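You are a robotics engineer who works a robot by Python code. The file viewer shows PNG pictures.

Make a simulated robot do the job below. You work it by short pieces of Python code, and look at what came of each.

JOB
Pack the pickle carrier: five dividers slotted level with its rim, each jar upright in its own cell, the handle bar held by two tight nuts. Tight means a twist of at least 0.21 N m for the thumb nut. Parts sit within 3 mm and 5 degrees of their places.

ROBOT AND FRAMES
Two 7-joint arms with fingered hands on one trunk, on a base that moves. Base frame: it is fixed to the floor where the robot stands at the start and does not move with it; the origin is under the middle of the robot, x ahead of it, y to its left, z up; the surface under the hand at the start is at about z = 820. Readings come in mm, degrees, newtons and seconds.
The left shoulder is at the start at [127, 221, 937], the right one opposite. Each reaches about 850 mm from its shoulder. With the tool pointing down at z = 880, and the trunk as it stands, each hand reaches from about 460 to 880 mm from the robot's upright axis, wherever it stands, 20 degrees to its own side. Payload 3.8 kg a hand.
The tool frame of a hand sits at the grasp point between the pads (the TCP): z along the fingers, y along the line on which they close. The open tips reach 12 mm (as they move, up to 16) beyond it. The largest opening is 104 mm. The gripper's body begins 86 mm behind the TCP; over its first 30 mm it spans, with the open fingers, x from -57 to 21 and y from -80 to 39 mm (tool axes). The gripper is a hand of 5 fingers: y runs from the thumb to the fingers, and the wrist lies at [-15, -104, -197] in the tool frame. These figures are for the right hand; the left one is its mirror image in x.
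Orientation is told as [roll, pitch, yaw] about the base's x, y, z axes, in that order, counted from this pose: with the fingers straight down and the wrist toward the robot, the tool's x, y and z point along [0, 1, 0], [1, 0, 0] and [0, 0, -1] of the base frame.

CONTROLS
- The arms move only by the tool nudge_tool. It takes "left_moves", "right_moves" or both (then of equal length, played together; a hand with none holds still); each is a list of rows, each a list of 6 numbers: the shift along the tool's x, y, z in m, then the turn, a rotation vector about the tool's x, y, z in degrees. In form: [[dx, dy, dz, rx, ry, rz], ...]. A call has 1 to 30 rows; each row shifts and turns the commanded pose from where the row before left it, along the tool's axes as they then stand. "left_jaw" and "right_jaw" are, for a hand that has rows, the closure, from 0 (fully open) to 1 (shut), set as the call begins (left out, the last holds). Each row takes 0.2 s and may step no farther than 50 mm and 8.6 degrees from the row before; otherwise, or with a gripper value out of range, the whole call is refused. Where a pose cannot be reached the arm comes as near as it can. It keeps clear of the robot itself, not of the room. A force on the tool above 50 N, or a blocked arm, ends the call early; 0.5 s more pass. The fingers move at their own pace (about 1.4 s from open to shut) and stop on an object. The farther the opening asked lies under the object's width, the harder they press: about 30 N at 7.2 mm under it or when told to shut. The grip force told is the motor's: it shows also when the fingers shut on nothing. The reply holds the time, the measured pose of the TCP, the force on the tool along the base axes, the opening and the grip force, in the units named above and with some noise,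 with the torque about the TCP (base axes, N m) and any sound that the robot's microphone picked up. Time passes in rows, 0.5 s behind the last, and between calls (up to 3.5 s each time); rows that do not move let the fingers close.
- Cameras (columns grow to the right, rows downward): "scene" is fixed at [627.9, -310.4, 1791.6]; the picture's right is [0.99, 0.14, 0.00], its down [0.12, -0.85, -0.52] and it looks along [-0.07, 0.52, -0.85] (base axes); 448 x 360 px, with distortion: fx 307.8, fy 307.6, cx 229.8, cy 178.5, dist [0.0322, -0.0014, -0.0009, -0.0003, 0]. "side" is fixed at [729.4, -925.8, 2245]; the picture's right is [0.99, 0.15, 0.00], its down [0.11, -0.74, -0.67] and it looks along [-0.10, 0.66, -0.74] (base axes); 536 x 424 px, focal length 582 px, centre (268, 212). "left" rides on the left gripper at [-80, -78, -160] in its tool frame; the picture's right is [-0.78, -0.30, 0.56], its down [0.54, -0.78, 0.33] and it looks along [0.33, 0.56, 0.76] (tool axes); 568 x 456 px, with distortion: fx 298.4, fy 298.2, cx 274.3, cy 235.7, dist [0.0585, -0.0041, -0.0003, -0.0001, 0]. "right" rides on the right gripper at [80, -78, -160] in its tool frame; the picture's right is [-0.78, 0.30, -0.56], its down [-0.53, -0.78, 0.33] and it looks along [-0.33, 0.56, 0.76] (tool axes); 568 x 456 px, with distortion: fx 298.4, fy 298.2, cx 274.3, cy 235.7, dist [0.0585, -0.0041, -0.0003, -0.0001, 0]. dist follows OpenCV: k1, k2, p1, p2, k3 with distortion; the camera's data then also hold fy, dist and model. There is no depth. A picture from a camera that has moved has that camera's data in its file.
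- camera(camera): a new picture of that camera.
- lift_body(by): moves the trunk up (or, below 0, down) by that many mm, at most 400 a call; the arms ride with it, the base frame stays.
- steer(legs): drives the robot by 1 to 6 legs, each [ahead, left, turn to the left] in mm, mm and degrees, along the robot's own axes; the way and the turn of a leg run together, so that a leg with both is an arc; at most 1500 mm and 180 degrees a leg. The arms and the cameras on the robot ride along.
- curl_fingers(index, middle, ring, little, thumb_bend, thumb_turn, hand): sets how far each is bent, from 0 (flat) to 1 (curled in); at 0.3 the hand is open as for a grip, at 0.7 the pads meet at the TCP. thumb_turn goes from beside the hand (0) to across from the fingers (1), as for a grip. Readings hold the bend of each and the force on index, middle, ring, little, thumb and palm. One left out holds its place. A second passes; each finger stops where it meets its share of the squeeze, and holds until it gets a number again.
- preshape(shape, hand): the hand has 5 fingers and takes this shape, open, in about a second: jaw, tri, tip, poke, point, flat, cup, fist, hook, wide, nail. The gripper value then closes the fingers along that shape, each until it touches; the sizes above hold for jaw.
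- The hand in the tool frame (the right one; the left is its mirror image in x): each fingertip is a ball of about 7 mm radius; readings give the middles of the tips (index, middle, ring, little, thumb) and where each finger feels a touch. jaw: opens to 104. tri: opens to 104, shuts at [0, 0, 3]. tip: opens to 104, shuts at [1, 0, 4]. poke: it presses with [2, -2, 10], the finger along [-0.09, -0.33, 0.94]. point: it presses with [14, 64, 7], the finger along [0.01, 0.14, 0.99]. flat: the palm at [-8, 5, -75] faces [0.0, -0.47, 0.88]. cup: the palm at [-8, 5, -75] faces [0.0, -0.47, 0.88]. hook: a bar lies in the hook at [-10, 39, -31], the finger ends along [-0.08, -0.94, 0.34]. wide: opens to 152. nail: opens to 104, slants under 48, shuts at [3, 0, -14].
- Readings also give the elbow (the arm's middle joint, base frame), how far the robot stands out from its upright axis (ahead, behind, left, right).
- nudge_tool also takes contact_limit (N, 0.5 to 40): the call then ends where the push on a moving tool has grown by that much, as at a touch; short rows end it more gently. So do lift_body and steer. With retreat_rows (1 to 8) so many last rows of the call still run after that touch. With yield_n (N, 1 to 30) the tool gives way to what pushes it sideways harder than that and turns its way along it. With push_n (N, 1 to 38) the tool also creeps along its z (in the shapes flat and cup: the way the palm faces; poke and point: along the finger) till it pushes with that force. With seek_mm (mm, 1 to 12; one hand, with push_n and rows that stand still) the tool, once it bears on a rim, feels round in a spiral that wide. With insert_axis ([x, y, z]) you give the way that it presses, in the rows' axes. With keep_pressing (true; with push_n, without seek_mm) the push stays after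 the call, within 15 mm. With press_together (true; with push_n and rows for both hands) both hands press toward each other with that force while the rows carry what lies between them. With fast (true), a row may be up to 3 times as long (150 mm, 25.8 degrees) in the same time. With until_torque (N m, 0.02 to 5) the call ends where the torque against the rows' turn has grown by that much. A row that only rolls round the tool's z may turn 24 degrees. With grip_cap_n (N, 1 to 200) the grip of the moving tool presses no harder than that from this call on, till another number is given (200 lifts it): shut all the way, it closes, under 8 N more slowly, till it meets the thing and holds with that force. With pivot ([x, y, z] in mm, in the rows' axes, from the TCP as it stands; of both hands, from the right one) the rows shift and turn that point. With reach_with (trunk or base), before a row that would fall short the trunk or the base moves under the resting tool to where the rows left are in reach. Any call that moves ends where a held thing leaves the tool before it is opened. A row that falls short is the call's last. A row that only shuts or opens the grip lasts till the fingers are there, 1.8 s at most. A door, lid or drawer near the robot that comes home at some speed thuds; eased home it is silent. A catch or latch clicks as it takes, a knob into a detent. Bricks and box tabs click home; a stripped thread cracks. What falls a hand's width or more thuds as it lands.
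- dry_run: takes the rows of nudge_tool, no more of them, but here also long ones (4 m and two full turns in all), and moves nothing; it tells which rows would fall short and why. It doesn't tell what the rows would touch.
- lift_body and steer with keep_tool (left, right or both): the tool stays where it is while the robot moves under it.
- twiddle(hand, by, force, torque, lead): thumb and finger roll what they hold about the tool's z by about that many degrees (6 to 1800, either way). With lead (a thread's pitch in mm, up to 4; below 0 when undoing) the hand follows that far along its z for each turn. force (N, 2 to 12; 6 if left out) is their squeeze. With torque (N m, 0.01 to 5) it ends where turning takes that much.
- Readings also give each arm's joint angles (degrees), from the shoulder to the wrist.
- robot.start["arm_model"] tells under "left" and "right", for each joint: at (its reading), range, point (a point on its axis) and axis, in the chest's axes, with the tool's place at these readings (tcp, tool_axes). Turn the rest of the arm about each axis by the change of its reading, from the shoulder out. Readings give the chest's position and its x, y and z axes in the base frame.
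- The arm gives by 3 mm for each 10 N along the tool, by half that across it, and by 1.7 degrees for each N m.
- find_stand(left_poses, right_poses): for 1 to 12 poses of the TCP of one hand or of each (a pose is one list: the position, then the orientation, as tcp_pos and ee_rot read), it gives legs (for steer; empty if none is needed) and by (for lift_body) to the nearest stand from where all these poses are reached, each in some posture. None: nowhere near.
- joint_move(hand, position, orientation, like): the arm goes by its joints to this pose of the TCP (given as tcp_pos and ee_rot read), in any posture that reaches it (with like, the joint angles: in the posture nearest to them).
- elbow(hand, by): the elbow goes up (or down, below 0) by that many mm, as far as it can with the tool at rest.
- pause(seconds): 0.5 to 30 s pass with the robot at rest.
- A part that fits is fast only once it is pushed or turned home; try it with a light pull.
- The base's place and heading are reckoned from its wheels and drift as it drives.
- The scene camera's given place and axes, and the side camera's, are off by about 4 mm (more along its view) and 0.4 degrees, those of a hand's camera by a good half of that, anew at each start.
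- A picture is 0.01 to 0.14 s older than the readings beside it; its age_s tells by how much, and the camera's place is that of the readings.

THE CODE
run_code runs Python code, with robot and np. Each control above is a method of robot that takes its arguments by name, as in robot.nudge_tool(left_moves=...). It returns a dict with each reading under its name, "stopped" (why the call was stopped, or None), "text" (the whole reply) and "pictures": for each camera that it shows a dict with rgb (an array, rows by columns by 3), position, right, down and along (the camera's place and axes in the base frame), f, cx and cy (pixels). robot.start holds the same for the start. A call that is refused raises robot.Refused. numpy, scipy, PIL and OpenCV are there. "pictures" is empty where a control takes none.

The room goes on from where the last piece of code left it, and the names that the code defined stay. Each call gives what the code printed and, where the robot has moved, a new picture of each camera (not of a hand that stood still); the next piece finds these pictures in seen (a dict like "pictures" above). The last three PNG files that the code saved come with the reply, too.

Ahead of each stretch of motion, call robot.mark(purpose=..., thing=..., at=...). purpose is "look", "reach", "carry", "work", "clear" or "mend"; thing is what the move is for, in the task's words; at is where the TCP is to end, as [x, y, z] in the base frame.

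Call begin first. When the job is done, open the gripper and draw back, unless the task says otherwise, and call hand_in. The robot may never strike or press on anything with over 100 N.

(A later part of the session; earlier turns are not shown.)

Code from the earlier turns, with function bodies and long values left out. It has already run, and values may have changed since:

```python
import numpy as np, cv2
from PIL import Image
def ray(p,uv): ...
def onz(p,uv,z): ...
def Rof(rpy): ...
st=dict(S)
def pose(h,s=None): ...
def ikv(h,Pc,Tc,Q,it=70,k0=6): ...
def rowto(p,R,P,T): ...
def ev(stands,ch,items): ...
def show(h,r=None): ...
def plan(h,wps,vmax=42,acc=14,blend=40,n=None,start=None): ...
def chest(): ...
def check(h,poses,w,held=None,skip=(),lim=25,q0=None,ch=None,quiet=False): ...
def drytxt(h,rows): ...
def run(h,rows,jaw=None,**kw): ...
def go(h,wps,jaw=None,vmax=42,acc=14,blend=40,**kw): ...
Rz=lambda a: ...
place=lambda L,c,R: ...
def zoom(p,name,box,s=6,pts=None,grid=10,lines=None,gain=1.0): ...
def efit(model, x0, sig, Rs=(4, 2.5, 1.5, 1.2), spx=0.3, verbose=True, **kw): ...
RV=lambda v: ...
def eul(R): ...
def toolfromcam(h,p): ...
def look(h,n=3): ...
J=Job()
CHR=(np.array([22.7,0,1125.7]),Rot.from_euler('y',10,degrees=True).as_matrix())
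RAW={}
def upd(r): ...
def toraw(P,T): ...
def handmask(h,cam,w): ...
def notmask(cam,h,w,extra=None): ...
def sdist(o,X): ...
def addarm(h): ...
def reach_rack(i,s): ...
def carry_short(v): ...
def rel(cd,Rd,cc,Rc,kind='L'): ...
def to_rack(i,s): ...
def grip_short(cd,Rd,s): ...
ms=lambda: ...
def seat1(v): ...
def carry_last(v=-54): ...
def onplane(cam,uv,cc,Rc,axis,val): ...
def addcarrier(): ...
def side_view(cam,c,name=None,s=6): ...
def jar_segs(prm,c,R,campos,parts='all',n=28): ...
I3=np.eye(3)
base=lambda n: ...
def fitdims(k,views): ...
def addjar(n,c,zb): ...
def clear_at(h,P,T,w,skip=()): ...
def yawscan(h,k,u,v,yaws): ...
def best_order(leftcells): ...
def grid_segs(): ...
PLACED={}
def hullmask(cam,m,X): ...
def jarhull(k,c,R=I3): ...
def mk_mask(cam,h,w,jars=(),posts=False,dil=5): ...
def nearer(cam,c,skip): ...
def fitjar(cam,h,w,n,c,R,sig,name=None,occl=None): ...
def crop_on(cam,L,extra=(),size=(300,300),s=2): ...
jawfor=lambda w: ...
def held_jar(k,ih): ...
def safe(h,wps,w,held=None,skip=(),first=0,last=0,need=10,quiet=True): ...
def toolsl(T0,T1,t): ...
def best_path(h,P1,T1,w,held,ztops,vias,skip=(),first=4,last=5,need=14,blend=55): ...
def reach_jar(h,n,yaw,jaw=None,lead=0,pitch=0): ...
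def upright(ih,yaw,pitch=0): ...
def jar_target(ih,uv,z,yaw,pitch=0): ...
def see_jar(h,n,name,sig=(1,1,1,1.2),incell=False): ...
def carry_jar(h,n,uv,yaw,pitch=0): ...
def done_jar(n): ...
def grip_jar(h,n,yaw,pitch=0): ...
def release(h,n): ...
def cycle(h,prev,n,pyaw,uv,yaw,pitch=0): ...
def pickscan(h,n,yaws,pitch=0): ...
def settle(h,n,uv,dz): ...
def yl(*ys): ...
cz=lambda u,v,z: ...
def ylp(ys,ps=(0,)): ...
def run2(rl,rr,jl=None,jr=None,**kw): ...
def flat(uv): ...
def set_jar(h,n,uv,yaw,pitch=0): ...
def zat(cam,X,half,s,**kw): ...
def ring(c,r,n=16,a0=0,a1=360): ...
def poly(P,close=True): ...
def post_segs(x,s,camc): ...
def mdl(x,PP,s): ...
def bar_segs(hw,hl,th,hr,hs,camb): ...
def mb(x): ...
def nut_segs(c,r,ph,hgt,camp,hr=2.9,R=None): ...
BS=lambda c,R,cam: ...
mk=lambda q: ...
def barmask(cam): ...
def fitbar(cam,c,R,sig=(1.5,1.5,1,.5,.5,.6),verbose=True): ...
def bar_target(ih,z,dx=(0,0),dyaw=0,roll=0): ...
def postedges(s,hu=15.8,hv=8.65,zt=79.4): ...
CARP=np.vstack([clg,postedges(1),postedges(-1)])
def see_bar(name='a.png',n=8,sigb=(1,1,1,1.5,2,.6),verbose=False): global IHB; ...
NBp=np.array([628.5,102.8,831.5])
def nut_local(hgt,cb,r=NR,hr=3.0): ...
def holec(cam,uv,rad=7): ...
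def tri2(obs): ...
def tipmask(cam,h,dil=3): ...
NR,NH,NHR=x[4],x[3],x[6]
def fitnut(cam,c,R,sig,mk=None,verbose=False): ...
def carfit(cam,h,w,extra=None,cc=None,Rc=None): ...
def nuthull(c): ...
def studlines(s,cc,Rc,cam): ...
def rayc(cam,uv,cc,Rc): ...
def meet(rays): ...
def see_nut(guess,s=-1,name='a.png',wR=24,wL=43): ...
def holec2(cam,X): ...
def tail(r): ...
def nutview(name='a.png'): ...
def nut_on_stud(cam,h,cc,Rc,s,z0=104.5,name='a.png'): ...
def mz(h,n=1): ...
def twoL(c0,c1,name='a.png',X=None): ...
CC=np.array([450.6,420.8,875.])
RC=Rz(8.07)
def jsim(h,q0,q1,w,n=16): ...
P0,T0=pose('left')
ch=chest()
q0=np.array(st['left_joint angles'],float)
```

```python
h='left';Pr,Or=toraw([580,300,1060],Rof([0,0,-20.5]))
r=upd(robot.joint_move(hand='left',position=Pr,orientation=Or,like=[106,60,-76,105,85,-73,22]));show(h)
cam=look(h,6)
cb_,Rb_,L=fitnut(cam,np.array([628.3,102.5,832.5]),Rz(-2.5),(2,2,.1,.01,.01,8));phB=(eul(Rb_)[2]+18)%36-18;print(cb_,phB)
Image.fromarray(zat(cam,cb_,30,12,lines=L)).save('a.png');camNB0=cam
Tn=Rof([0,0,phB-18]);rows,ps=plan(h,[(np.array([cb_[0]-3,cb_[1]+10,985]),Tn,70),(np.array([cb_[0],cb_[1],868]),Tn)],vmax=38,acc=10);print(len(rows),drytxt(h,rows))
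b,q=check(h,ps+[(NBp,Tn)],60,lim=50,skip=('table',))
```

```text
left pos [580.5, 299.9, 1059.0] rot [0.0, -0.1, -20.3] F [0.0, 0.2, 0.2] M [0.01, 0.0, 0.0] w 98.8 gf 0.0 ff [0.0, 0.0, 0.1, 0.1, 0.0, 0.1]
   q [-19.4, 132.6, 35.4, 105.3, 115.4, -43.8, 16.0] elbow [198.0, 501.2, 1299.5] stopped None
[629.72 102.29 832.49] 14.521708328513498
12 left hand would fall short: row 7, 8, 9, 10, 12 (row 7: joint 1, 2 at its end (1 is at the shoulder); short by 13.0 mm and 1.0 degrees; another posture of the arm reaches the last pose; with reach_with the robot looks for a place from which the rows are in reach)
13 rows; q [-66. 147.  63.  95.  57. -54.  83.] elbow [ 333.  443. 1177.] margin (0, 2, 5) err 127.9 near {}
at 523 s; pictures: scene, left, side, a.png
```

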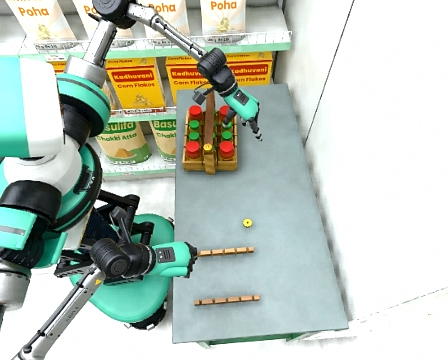

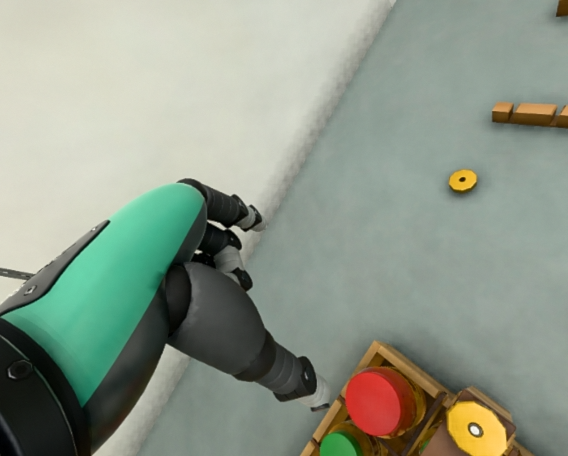

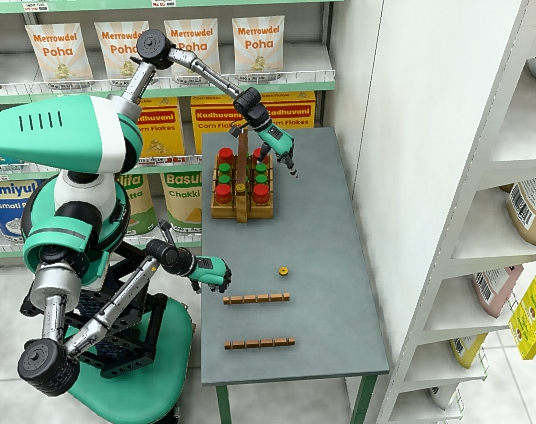

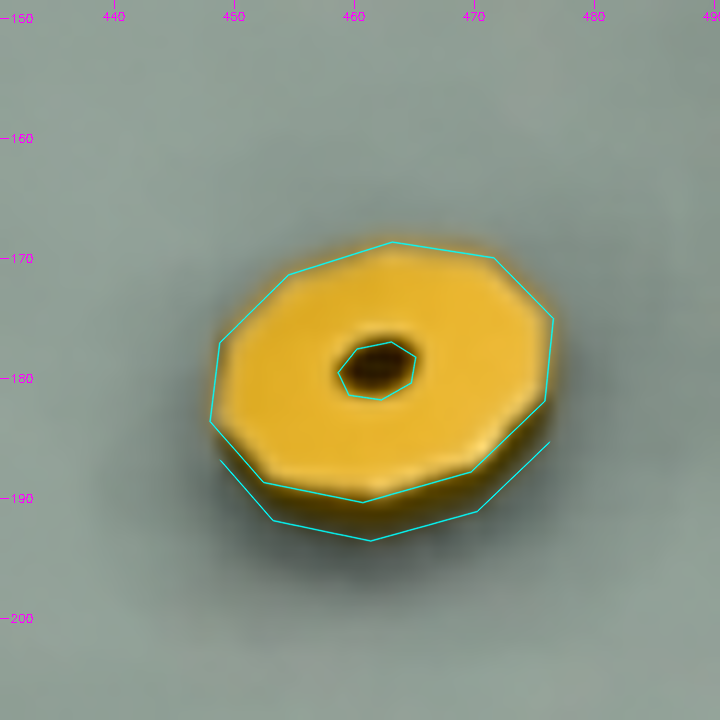

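```python
SF=CC+RC@[0,135.15,104]
IT4={'B-21':('l',NBp,yl(-21.5)),'B-39':('l',NBp,yl(-39.5)),'B-57':('l',NBp,yl(-57)),'Bh-39':('l',NBp+[0,0,90],yl(-39.5)),'BH-39':('l',NBp+[0,0,180],yl(-39.5)),
 'F30':('l',SF,yl(30)),'F10':('l',SF,yl(10)),'F-10':('l',SF,yl(-10)),'F-30':('l',SF,yl(-30))}
stands=[(52.5,57,3.9)]+[(x,y,hd) for x in (40,55) for y in (0,30,57) for hd in (-14,-8,-2)]
o=ev(stands,CHR,IT4)
print('%-16s'%'', ' '.join('%6s'%k for k in o))
for i,s in enumerate(stands): print('%-16s'%str(s),' '.join('%6.0f'%o[k][i] for k in o))
Pr,Or=toraw(NBp,Rof([0,0,-39.5]));P2,O2=toraw(SF,Rof([0,0,20]))
print(robot.find_stand(left_poses=[Pr+Or,P2+O2])['text'][:300])
cam=camNB0
for ph0 in (-9,0,9,18):
    D=nut_local(NH,Rz(ph0).T@(cam['position']-cb_),14.3,3.0)[:10]
    x=efit(lambda x:[(cam,place(D*[x[3],x[3],1],cb_+[x[0],x[1],0],Rz(x[2])))],[0,0,ph0,1],[2,2,10,.05],Rs=(2,1.5,1.2,1),test=None,trim=.6,step=1.)
```

```text
B-21   B-39   B-57  Bh-39  BH-39    F30    F10   F-10   F-30
(52.5, 57, 3.9)     -93    -81    -89    -47    -43     18     23     30     29
(40, 0, -14)         20     22     18     27     28     20     22     21     17
(40, 0, -8)          12     13     11     18     19     22     24     23     20
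(40, 0, -2)           4      5      5      9     11     24     27     26     23
(40, 30, -14)        16     18     16     23     24     20     22     21     18
(40, 30, -8)          8      9     10     14     15     20     24     24     21
(40, 30, -2)          1      2      2      6      7     22     26     27     24
(40, 57, -14)        12     14     14     19     20     15     20     22     19
(40, 57, -8)          5      6      7     10     12     16     21     24     21
(40, 57, -2)        -32    -26    -29      2      4     17     22     27     25
(55, 0, -14)         22     23     20     29     30     20     22     20     16
(55, 0, -8)          13     15     13     19     21     21     24     22     19
(55, 0, -2)           6      7      7     11     12     23     26     25     22
(55, 30, -14)        17     19     18     24     26     18     22     21     17
(55, 30, -8)          9     11     11     15     17     18     23     23     20
(55, 30, -2)          2      3      3      7      9     20     25     26     23
(55, 57, -14)        13     15     16     20     22     13     19     21     18
(55, 57, -8)          6      8      8     12     13     14     19     23     21
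(55, 57, -2)        -26      0      0      4      5     15     20     26     24
legs: []
by: 0.0
n [60] mad px 0.09 x [ -0.12   0.01 -18.69   0.98] sd [0.07 0.07 1.43 0.  ]
n [59] mad px 0.17 x [-0.19  0.03  8.61  0.99] sd [0.09 0.08 1.68 0.  ]
n [60] mad px 0.07 x [-0.12  0.01 16.82  0.98] sd [0.07 0.07 1.42 0.  ]
n [60] mad px 0.09 x [-0.12  0.01 17.19  0.98] sd [0.07 0.07 1.42 0.  ]
at 523 s; pictures: scene, side
```

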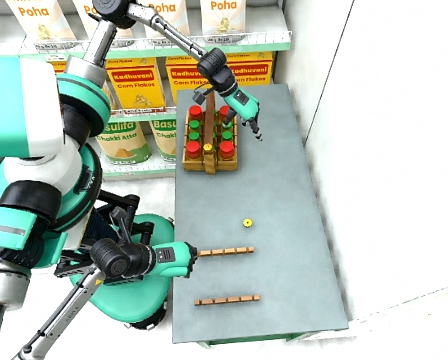

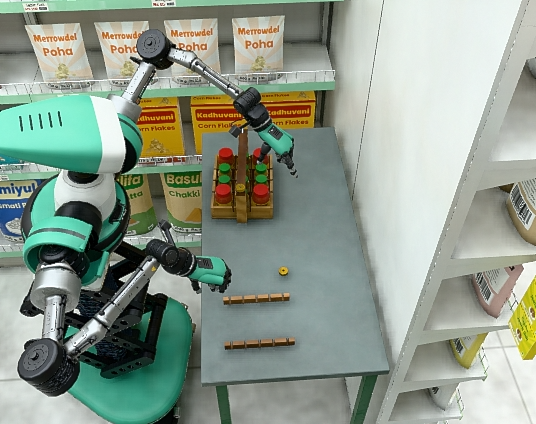

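```python
r=upd(robot.steer(legs=[[-6.3,-22.4,-13.9]]));print(r['stopped'],RAW['robot x, y, heading']);show('left');show('right');addarm('right')
cam=look(h,6)
cb2,Rb2,L=fitnut(cam,np.array([629.6,102.3,832.5]),Rz(17),(3,3,.1,.01,.01,3));print(cb2,eul(Rb2));camNB1=cam
Image.fromarray(zat(cam,cb2,30,12,lines=L)).save('a.png')
Tn=Rof([0,0,-37]);p,T=pose(h);rows,ps=plan(h,[(np.array([cb2[0],cb2[1],866]),Tn)],vmax=34,acc=9);print(len(rows),drytxt(h,rows))
b,q=check(h,ps+[(NBp,Tn)],60,lim=50,skip=('table',))
if drytxt(h,rows).startswith('every') and not r['stopped']:
    r=run(h,rows,jaw=jawfor(41));show(h);print(RAW['left_fingertips'])
    cam=look(h,8);camNB2=cam;cb3,Rb3,L=fitnut(cam,cb2,Rb2,(2,2,.1,.01,.01,3));print(cb3,eul(Rb3))
    Image.fromarray(zat(cam,cb3,30,12,lines=L)).save('b.png')
    print('top by triangulation',tri2([(c,holec2(c,x)) for c,x in ((camNB1,cb2),(camNB2,cb3))]))
```

```text
None [39.9, 40.8, -9.8]
left pos [612.8, 142.7, 1060.8] rot [0.0, -0.1, -34.2] F [-0.4, 0.4, -0.2] M [0.03, -0.01, 0.04] w 98.8 gf 0.1 ff [0.0, 0.1, 0.1, 0.1, 0.0, 0.1]
   q [-19.3, 132.6, 35.4, 105.3, 115.5, -43.8, 16.0] elbow [290.3, 430.8, 1296.5] stopped None
right pos [407.4, -226.1, 1020.0] rot [0.0, 0.0, 10.9] F [0.7, -0.5, 0.2] M [0.04, -0.02, 0.02] w 55.7 gf 0.0 ff [0.0, 0.0, 0.1, 0.0, 0.0, 0.0]
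   q [109.9, 83.0, -80.5, 138.6, 83.7, -72.2, 38.0] elbow [73.8, -475.9, 1143.0] stopped None
[628.02 102.71 832.49] [-0.   -0.   21.68]
10 every row is in reach
11 rows; q [-55. 138.  40. 102.  75. -24.  43.] elbow [ 377.  393. 1204.] margin (9, 2, 10) err 0.0 near {}
left pos [626.9, 105.2, 866.6] rot [-0.1, 0.1, -37.1] F [-0.8, -0.6, -0.8] M [0.0, 0.0, 0.01] w 41.5 gf 0.0 ff [0.0, 0.0, 0.1, 0.0, 0.1, 0.1]
   q [-46.6, 139.3, 35.6, 103.8, 84.5, -23.2, 38.6] elbow [364.9, 390.4, 1237.4] stopped None
[[-0.3, 26.9, 3.6], [8.8, -3.8, -46.9], [25.5, -6.9, -55.2], [35.6, -8.4, -62.0], [0.4, -29.3, 3.2]]
[628.54 103.08 832.44] [-0.    0.   18.87]
top by triangulation (array([627.51, 102.76, 834.55]), [array([0.01, 0.1 ]), array([ 0.04, -0.12])])
at 527 s; pictures: scene, right, left, side, a.png, b.png
```

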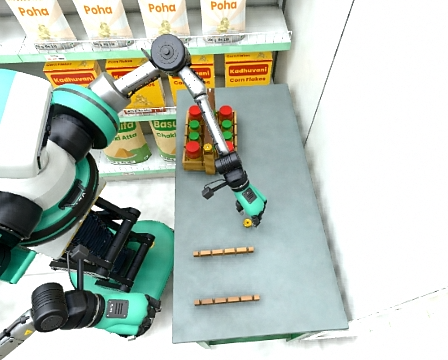

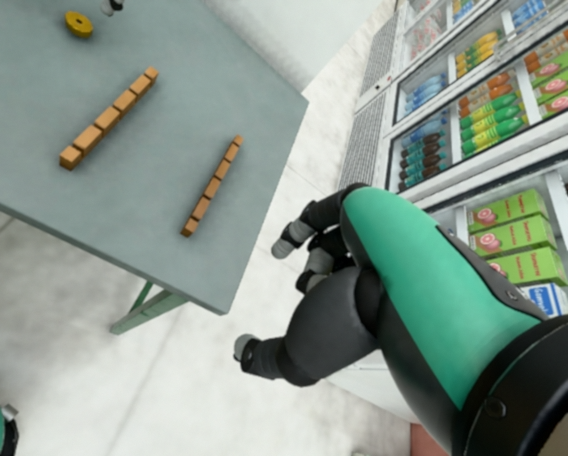

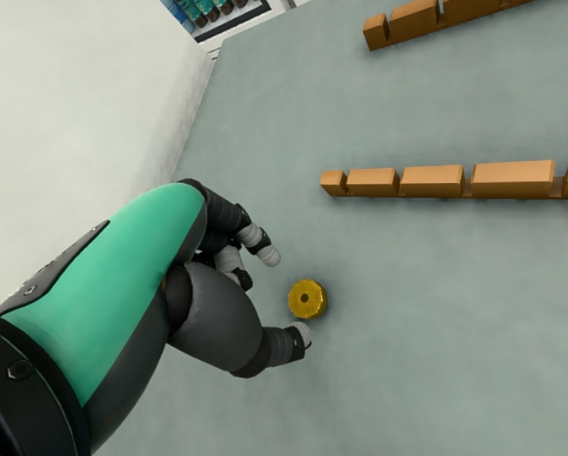

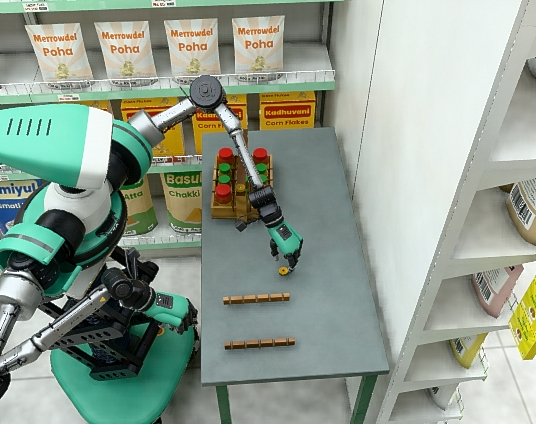

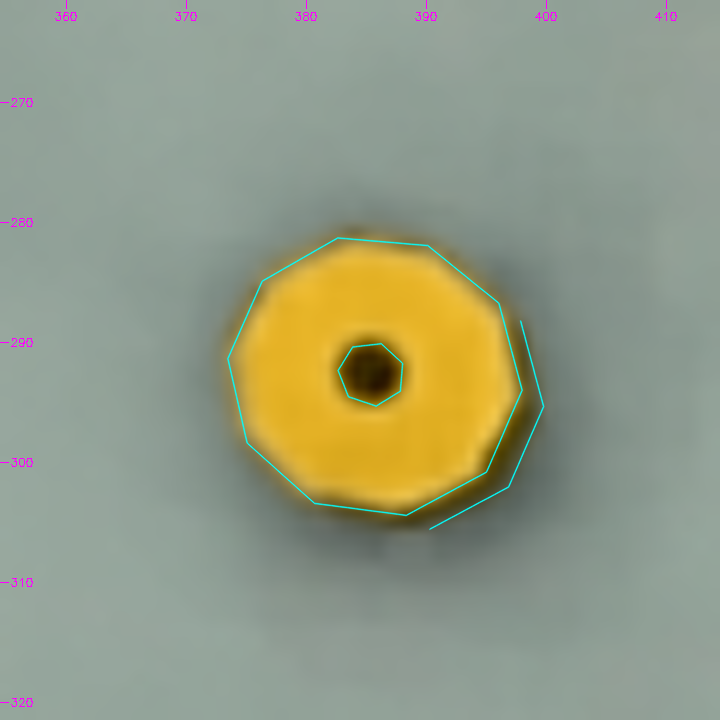

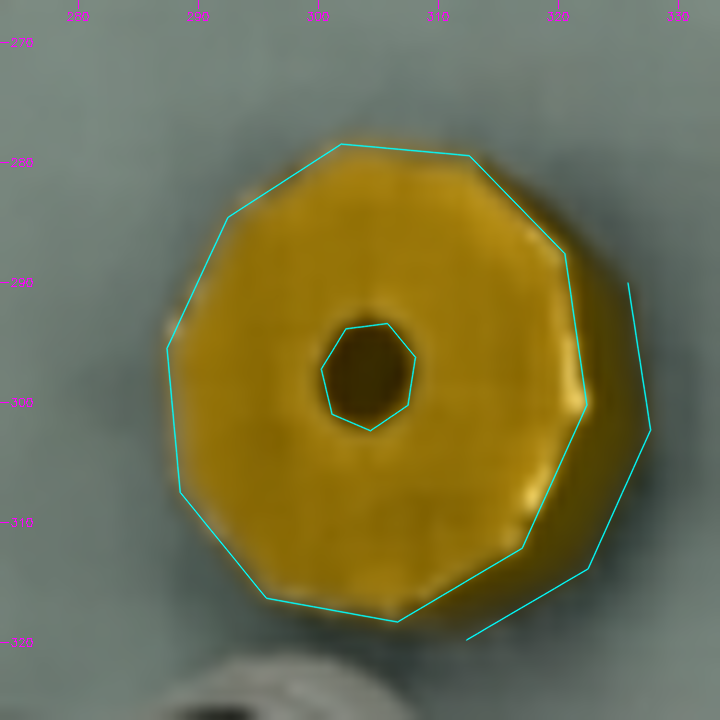

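```python
cn=np.ravel(onz(camNB2,holec2(camNB2,cb3),834.));print(cn)
Tn=Rof([0,0,-35.5]);G=np.array([cn[0],cn[1],828.5])+Tn@[-.3,0.7,0]
r=go(h,[(G+[0,0,18],Tn,8),(G,Tn)],vmax=5,acc=4,contact_limit=2.5);show(h)
cam=look(h,6);P,T=pose(h);uv=holec2(cam,cn);X=np.ravel(onz(cam,uv,834.));off=T.T@(X-P);print('nut in hand',off,uv)
if abs(off[0]-.3)<1.6 and abs(off[1]+.7)<2.5:
    r=run(h,[[0]*6]*4,jaw=1.0,grip_cap_n=9);show(h)
    if st['left_grip_force']<7: upd(robot.pause(seconds=.6));show(h)
    print(RAW['left_fingertips'],RAW.get('left_touch'))
camG2=look(h,6);Image.fromarray(np.hstack([zoom(c,None,(235,250,325,340),8,gain=1.4) for c in (cam,camG2)])).save('a.png')
```

```text
[627.79 102.88 834.  ]
STOPPED stopped in row 9 (left hand): the force on the tool changed by as much as was asked; the commanded pose now lies on the row's line, as far along as the tool got
left pos [627.1, 102.9, 832.4] rot [-0.1, 0.0, -35.6] F [-0.6, -0.3, 1.7] M [-0.03, -0.04, -0.06] w 41.2 gf 0.1 ff [0.9, 0.1, 0.0, 0.0, 0.2, 0.0]
   q [-54.1, 138.6, 39.3, 102.1, 73.5, -24.0, 47.0] elbow [379.9, 389.2, 1209.3] stopped stopped in row 9 (left hand): the force on the tool changed by as much as was asked; the commanded pose now lies on the row's line, as far along as the tool got
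nut in hand [ 0.53 -1.6  -2.22] [278.26 292.18]
left pos [627.3, 103.0, 832.5] rot [-0.1, 0.1, -35.6] F [0.5, -0.9, 1.1] M [0.01, 0.03, 0.05] w 23.4 gf 9.1 ff [9.0, 0.0, 0.0, 0.1, 7.8, 0.0]
   q [-54.0, 138.6, 39.3, 102.1, 73.6, -24.0, 46.9] elbow [379.7, 389.4, 1207.0] stopped None
[[-0.8, 19.6, 4.2], [8.1, -4.3, -49.6], [25.2, -7.0, -57.7], [35.9, -7.9, -64.3], [-0.6, -18.4, 2.7]] [[-0.4, 16.2, 5.5], None, None, None, [-1.9, -14.0, 2.5]]
at 531 s; pictures: scene, left, side, a.png
```

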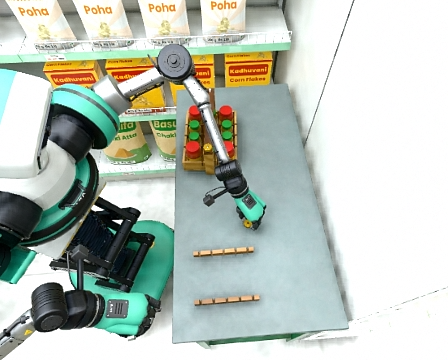

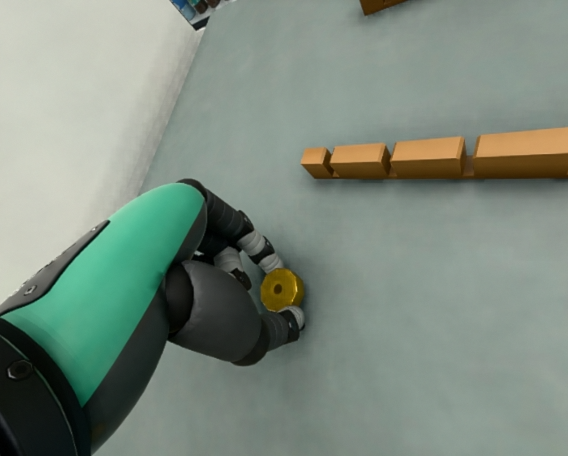

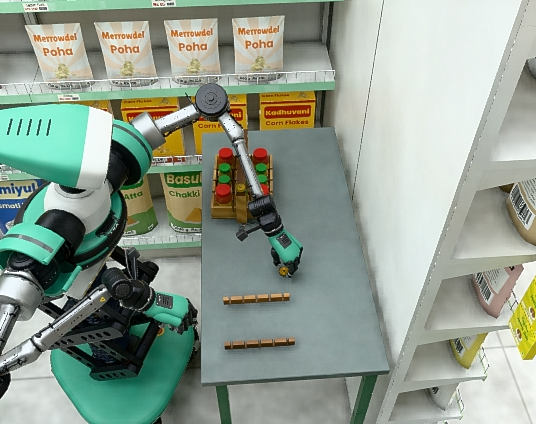

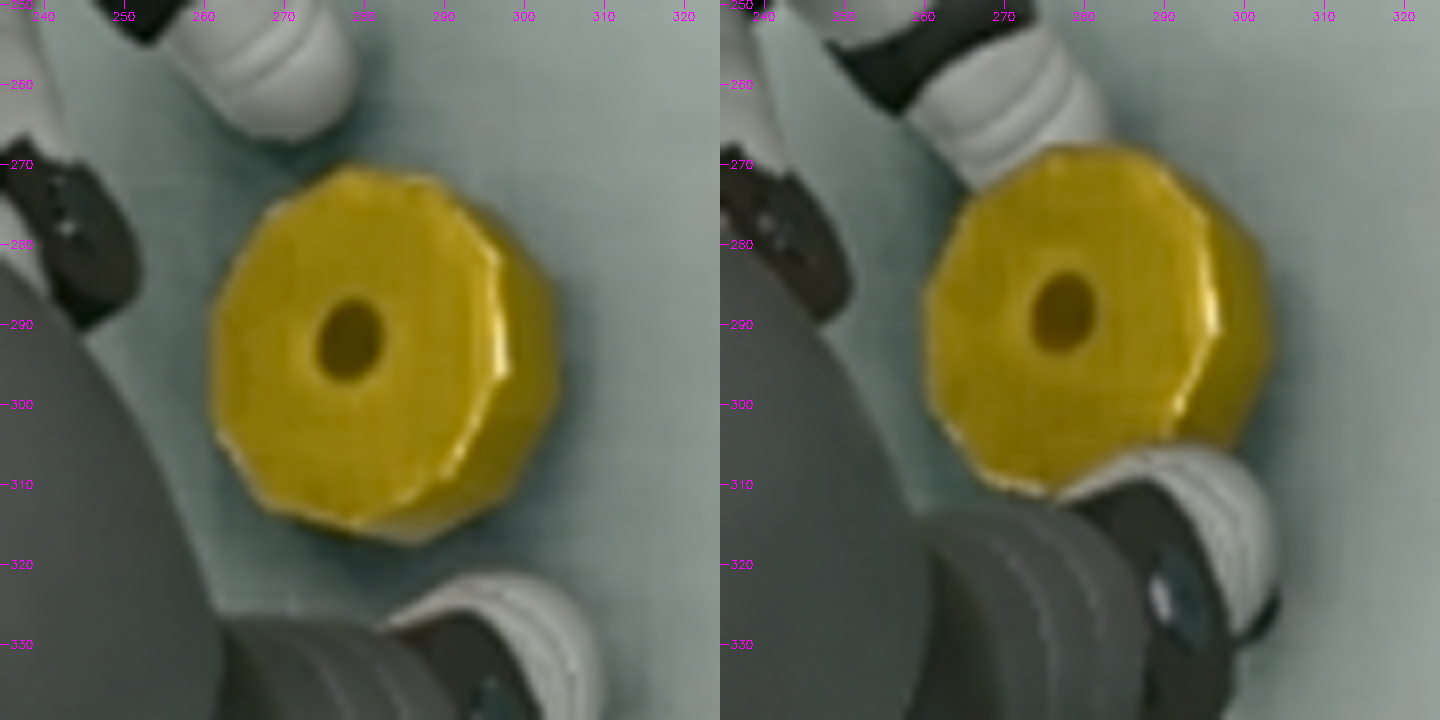

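```python
def nut_inhand(cam,zt=-1.3,guess=(0.3,0.5)):
    P,T=toolfromcam('left',cam);uv=holec2(cam,P+T@[guess[0],guess[1],zt]);o=T.T@(cam['position']-P);d=T.T@ray(cam,uv)[0];return o+d*(zt-o[2])/d[2],uv
ihn,uv=nut_inhand(camG2);print(ihn,uv)
SFt=CC+RC@[0,135.15,107.7];T1=Rof([0,0,25]);P1=SFt+[0,0,13.2+13]-T1@ihn;p,T=pose(h)
wps=[(p+[0,0,60],T,40),(np.array([575,300,1022.]),toolsl(T,T1,.45),90),(P1+[22,-28,13],T1,20),(P1,T1)]
rows,ps=plan(h,wps,vmax=36,acc=5);print(len(rows),drytxt(h,rows))
held=np.array([[a*10,b*10,7,6] for a,b in ((1,0),(-1,0),(0,1),(0,-1),(0,0))]);b,q=check(h,plan(h,wps,vmax=8,acc=8)[1][3:],27,held,lim=45)
if min(v[0] for v in b.values())>5 and drytxt(h,rows).startswith('every'):
    robot.mark(purpose='carry',thing='thumb nut',at=(SFt+[0,0,0]).round().tolist())
    r=run(h,rows);show(h)
cam=look(h,8);print(nut_inhand(cam));Image.fromarray(zat(cam,pose(h)[0],70,6,gain=1.3)).save('a.png')
```

```text
[ 0.77  1.28 -1.3 ] [277.38 288.65]
24 every row is in reach
71 rows; q [-34.  51.  80. 124.  63. -95.  22.] elbow [  69.  510. 1005.] margin (10, 2, 0) err 0.0 near {'table': (27.8, 0, (0, 10, 7)), 'bar': (28.4, 70, (10, 0, 7)), 'stud1': (11.6, 70, (0, 0, 7)), 'post1': (41.1, 70, (0, 10, 7))}
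left pos [429.0, 554.5, 1008.6] rot [0.0, 0.2, 25.2] F [0.2, 0.1, 0.0] M [-0.02, 0.01, 0.01] w 23.5 gf 9.1 ff [8.3, 0.1, 0.1, 0.0, 8.3, 0.0]
   q [-16.6, 47.9, 72.8, 124.1, 55.7, -104.6, 16.6] elbow [106.4, 499.0, 966.3] stopped None
(array([ 0.46,  1.84, -1.3 ]), array([277.47, 287.67]))
at 536 s; pictures: scene, left, side, a.png
```

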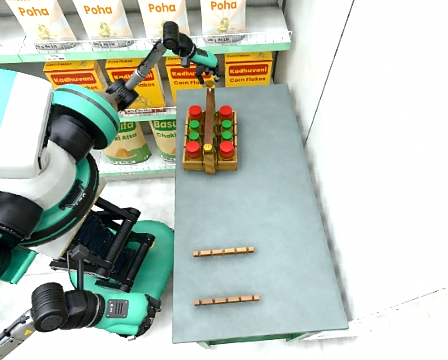

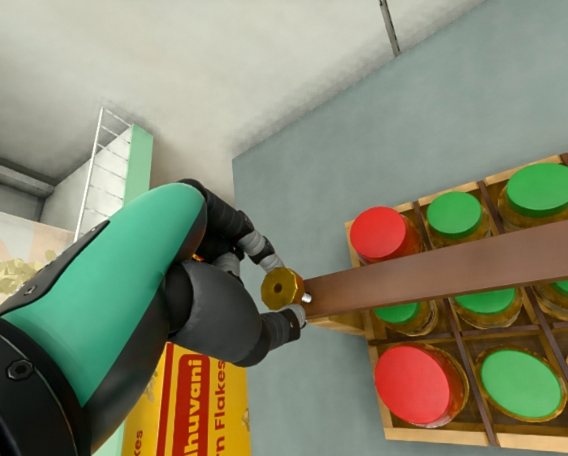

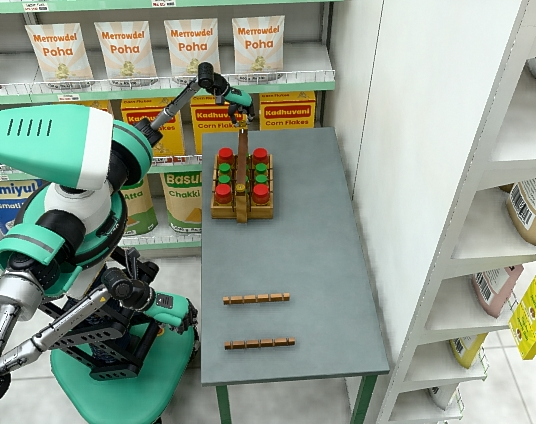

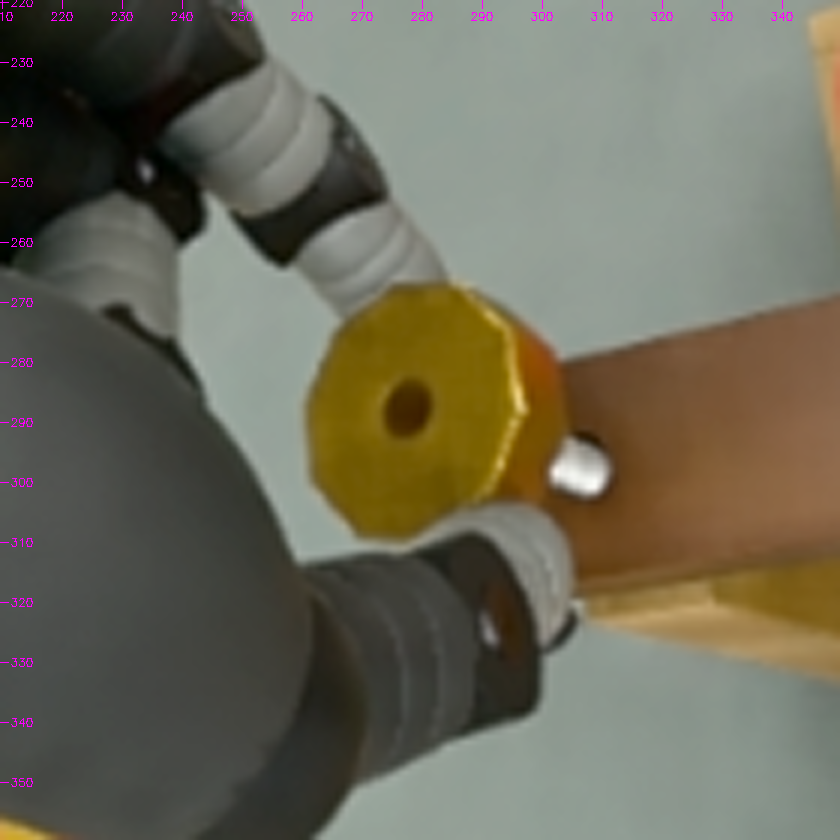

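```python
def see_far(name='a.png',n=8):
    cam=look('left',n);P,T=pose('left');ih,uv=nut_inhand(cam,guess=(.5,1.5));cn=P+T@ih
    J.cL,J.RL=carfit(cam,'left',24,[nuthull(cn)],J.cL,J.RL);X=J.RL.T@(cn-J.cL)-[0,135.15,107.7]
    print('carrier',J.cL,eul(J.RL),'in hand',ih,'nut top from stud tip',X);J.X=X;J.ih_n=ih
    Image.fromarray(zat(cam,cn-[0,0,15],50,9,lines=studlines(1,J.cL,J.RL,cam)+list(place(postedges(1),J.cL,J.RL)),gain=1.3)).save(name);return cam
J.cL,J.RL=CC.copy(),RC.copy()
cam=see_far();cam=see_far()
c_,R_,L=fitnut(cam,pose(h)[0]+pose(h)[1]@J.ih_n,Rz(25+18),(.3,.3,.1,3,3,5),tipmask(cam,h));print('nut tilt',eul(R_))
```

```text
n [669] mad px 0.23 x [ 0.09 -0.1  -0.18  0.4   0.04  0.01] sd [0.03 0.03 0.1  0.08 0.06 0.02]
carrier [451.36 421.71 876.04] [0.54 0.08 8.26] in hand [ 0.45  1.85 -1.3 ] nut top from stud tip [-0.57  1.   24.93]
n [667] mad px 0.22 x [ 0.02 -0.09  0.17 -0.02  0.09 -0.03] sd [0.03 0.03 0.1  0.08 0.06 0.02]
carrier [451.34 421.69 876.03] [0.55 0.05 8.25] in hand [ 0.46  1.84 -1.3 ] nut top from stud tip [-0.52  1.05 24.92]
nut tilt [ 0.37  2.28 48.39]
at 536 s; pictures: a.png
```

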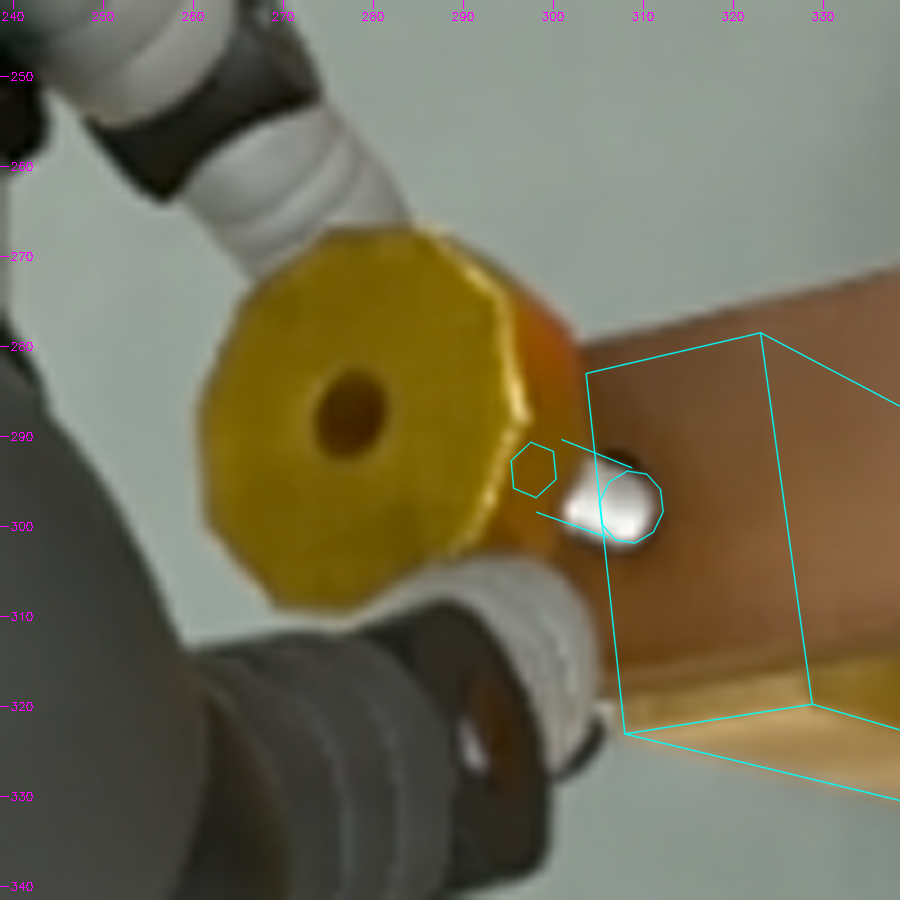

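```python
def carfit2(cam,cc,Rc,cn,tilt=.06):
    m=handmask('left',cam,24).astype(np.uint8);hullmask(cam,m,nuthull(cn)*1.0)
    m=cv2.dilate(m,np.ones((3,3),np.uint8));mkb=lambda q,m=m.copy():m[int(round(q[1])),int(round(q[0]))]==0
    hullmask(cam,m,np.array([[a,b,z] for a in (-15,15) for b in np.linspace(-151,151,9) for z in (79.4,91.2)])@Rc.T+cc)
    for nn,x in PLACED.items(): hullmask(cam,m,jarhull(nn[0],x,I3))
    m=cv2.dilate(m,np.ones((5,5),np.uint8));mk=lambda q:m[int(round(q[1])),int(round(q[0]))]==0
    R0=Rz(eul(Rc)[2]);B=np.array([[[14,-60,0],[14,150,0]],[[-14,-60,0],[-14,150,0]],[[-14,-60,-11.7],[-14,150,-11.7]]],float)
    def f(x):
        c=cc+R0@x[:3];R=R0@RV(x[3:6]);return [(cam,place(CARP,c,R),mk),(cam,place(place(B,np.array([x[6],0,91.2]),Rz(x[7])),c,R),mkb)]
    x=efit(f,np.zeros(8),[2,2,2,tilt,tilt,.3,.7,.3],Rs=(2,1.5,1.2,1),test=None)
    return cc+R0@x[:3],R0@RV(x[3:6])
P,T=pose(h);cn=P+T@J.ih_n;ims=[]
for tl in (.03,.1,.5):
    c_,R_=carfit2(cam,J.cL,J.RL,cn,tl);X=R_.T@(cn-c_)-[0,135.15,107.7];print(tl,c_,eul(R_),X)
    ims.append(zoom(cam,None,(290,280,330,330),12,lines=studlines(1,c_,R_,cam)+list(place(postedges(1),c_,R_)),gain=1.3))
ims.append(zoom(cam,None,(290,280,330,330),12,gain=1.8))
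Image.fromarray(np.hstack(ims)).save('a.png')
```

```text
n [671, 372] mad px 0.24 x [ 0.04  0.04 -0.37  0.64  0.02  0.04  0.57 -0.24] sd [0.03 0.02 0.1  0.08 0.03 0.02 0.07 0.03]
0.03 [451.37 421.74 875.66] [0.64 0.02 8.29] [-0.39  1.22 25.08]
n [672, 373] mad px 0.24 x [ 0.04  0.03 -0.31  0.6   0.06  0.04  0.5  -0.24] sd [0.03 0.03 0.1  0.08 0.05 0.02 0.11 0.03]
0.1 [451.38 421.73 875.72] [0.6  0.06 8.29] [-0.48  1.14 25.1 ]
n [671, 373] mad px 0.24 x [ 0.06  0.04 -0.31  0.61  0.08  0.04  0.44 -0.25] sd [0.03 0.03 0.1  0.09 0.05 0.02 0.11 0.03]
0.5 [451.39 421.74 875.72] [0.61 0.08 8.3 ] [-0.54  1.15 25.09]
at 536 s; pictures: a.png
```

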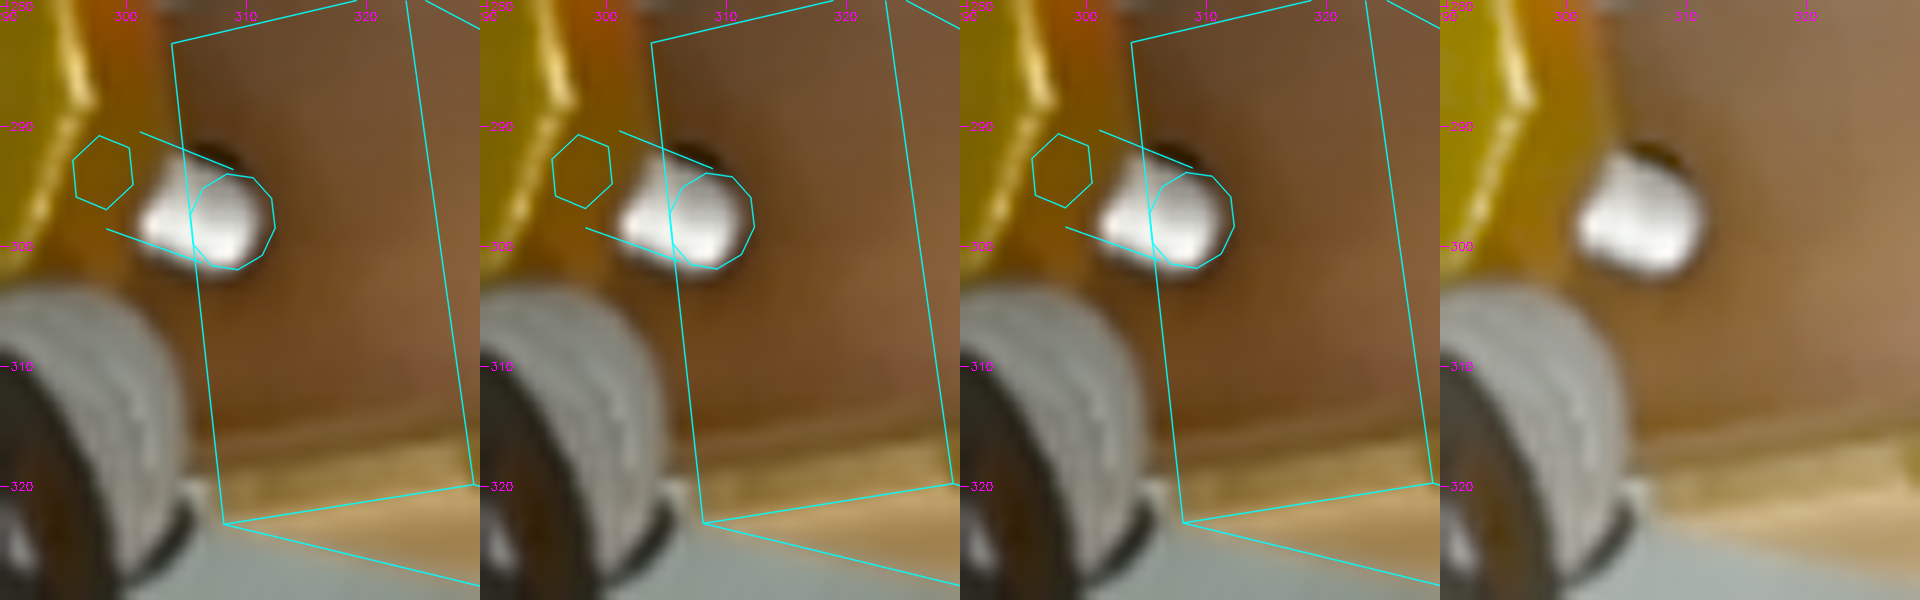

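```python
camF0=cam;p,T=pose(h);d=RC@np.array([.7,0.,0])
r=go(h,[(p+d+[0,0,-8],T,2),(p+d+[0,0,-27],T)],vmax=2,acc=2,contact_limit=2.2);show(h);print(RAW['left_fingertips'],RAW.get('left_touch'))
cam=see_far()
```

```text
STOPPED stopped in row 10 (left hand): the force on the tool changed by as much as was asked; the commanded pose now lies on the row's line, as far along as the tool got
left pos [428.7, 553.6, 995.0] rot [0.1, 0.2, 25.2] F [0.2, 0.5, 0.8] M [0.01, -0.06, -0.01] w 22.5 gf 9.4 ff [8.4, 0.1, 0.0, 0.1, 8.4, 0.1]
   q [-17.1, 46.1, 71.5, 124.7, 54.4, -102.9, 16.2] elbow [100.9, 491.5, 959.6] stopped stopped in row 10 (left hand): the force on the tool changed by as much as was asked; the commanded pose now lies on the row's line, as far along as the tool got
[[-0.3, 18.3, 3.2], [9.3, -1.6, -59.3], [25.0, -4.4, -64.5], [36.3, -6.3, -71.0], [-0.4, -19.0, 3.4]] [[0.1, 14.7, 4.1], None, None, None, [-0.5, -13.4, 2.2]]
n [623] mad px 0.24 x [-0.11 -0.12  0.06  0.12 -0.05 -0.1 ] sd [0.03 0.03 0.11 0.09 0.05 0.02]
carrier [449.88 421.47 874.71] [ 0.68 -0.13  8.36] in hand [ 0.9   1.19 -1.3 ] nut top from stud tip [ 0.18  0.29 11.55]
at 539 s; pictures: scene, left, side, a.png
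```

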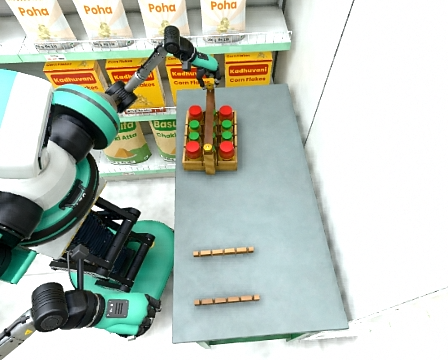

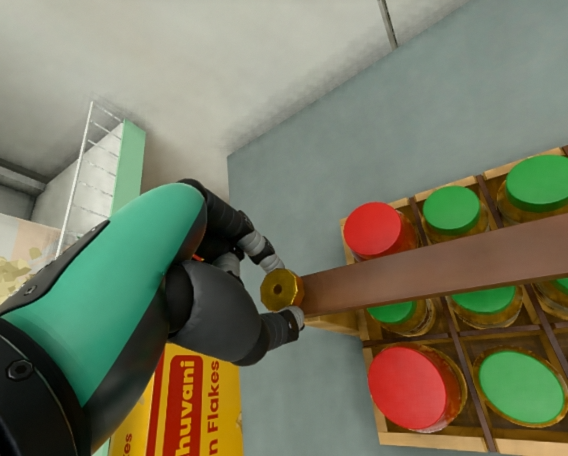

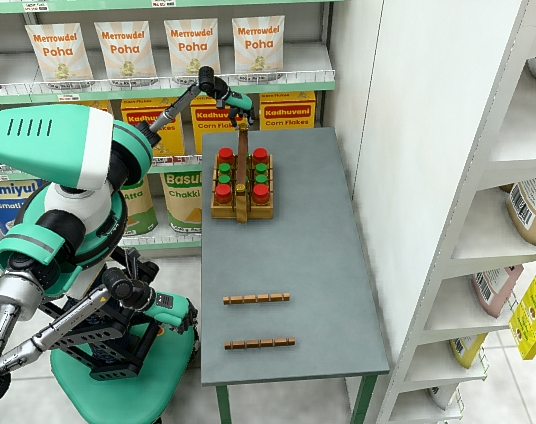

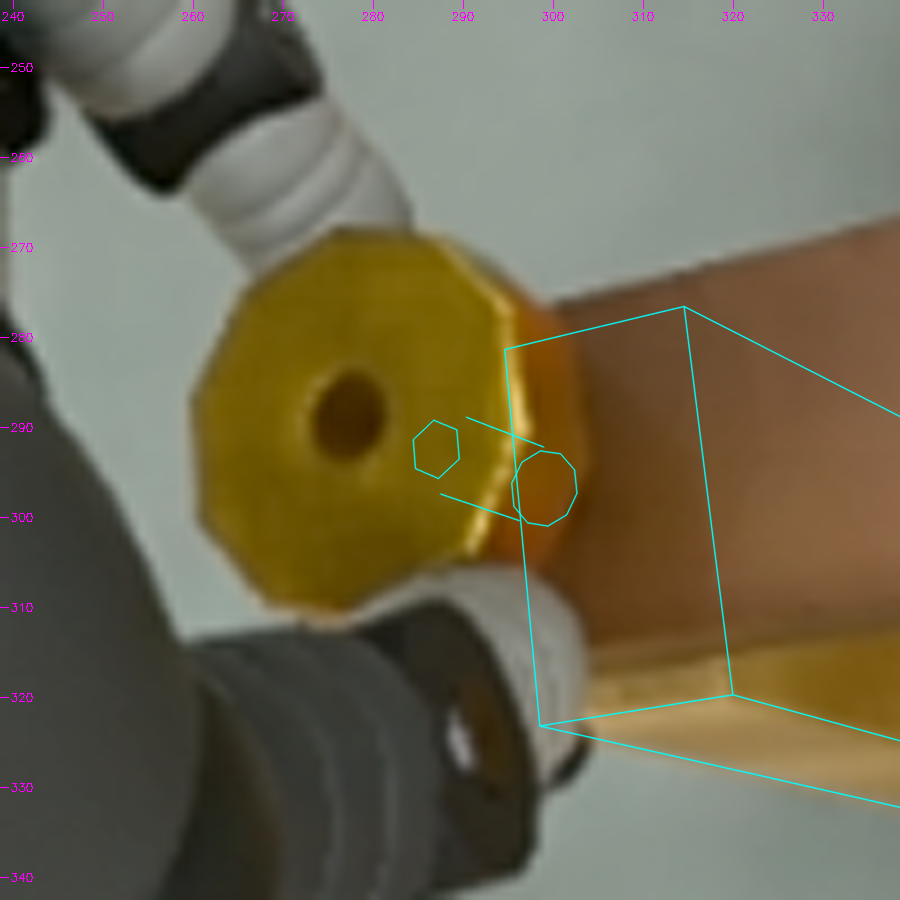

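```python
p,T=pose(h);d=RC@np.array([.1,1.1,0])
rows=[[float(x) for x in rowto(p,T,p+d,T)]]+[[0,0,.0015,0,0,0]]*9
r=run(h,rows,contact_limit=2.5);show(h);print(RAW['left_fingertips'],RAW.get('left_touch'))
cam=see_far()
```

```text
STOPPED stopped in row 10 (left hand): the force on the tool changed by as much as was asked; the commanded pose now lies on the row's line, as far along as the tool got
left pos [428.7, 554.7, 983.7] rot [0.1, 0.2, 25.3] F [-0.6, 2.2, -0.4] M [0.01, -0.01, -0.02] w 23.1 gf 8.9 ff [8.9, 0.1, 0.0, 0.1, 8.3, 0.0]
   q [-17.5, 44.3, 70.7, 125.1, 53.4, -101.3, 15.5] elbow [95.1, 485.7, 951.9] stopped stopped in row 10 (left hand): the force on the tool changed by as much as was asked; the commanded pose now lies on the row's line, as far along as the tool got
[[0.4, 19.0, 4.5], [9.3, -1.6, -59.3], [25.0, -4.4, -64.5], [36.3, -6.3, -71.0], [-1.6, -17.9, 2.8]] [[-0.4, 13.8, 3.9], None, None, None, [-2.1, -13.4, 4.1]]
n [601] mad px 0.22 x [-0.07 -0.1   0.3  -0.11 -0.04 -0.05] sd [0.03 0.02 0.1  0.09 0.05 0.02]
carrier [449.2  422.48 875.64] [ 0.53 -0.08  8.31] in hand [ 1.29  1.55 -1.3 ] nut top from stud tip [ 0.49  2.15 -0.56]
at 541 s; pictures: scene, left, side, a.png
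```

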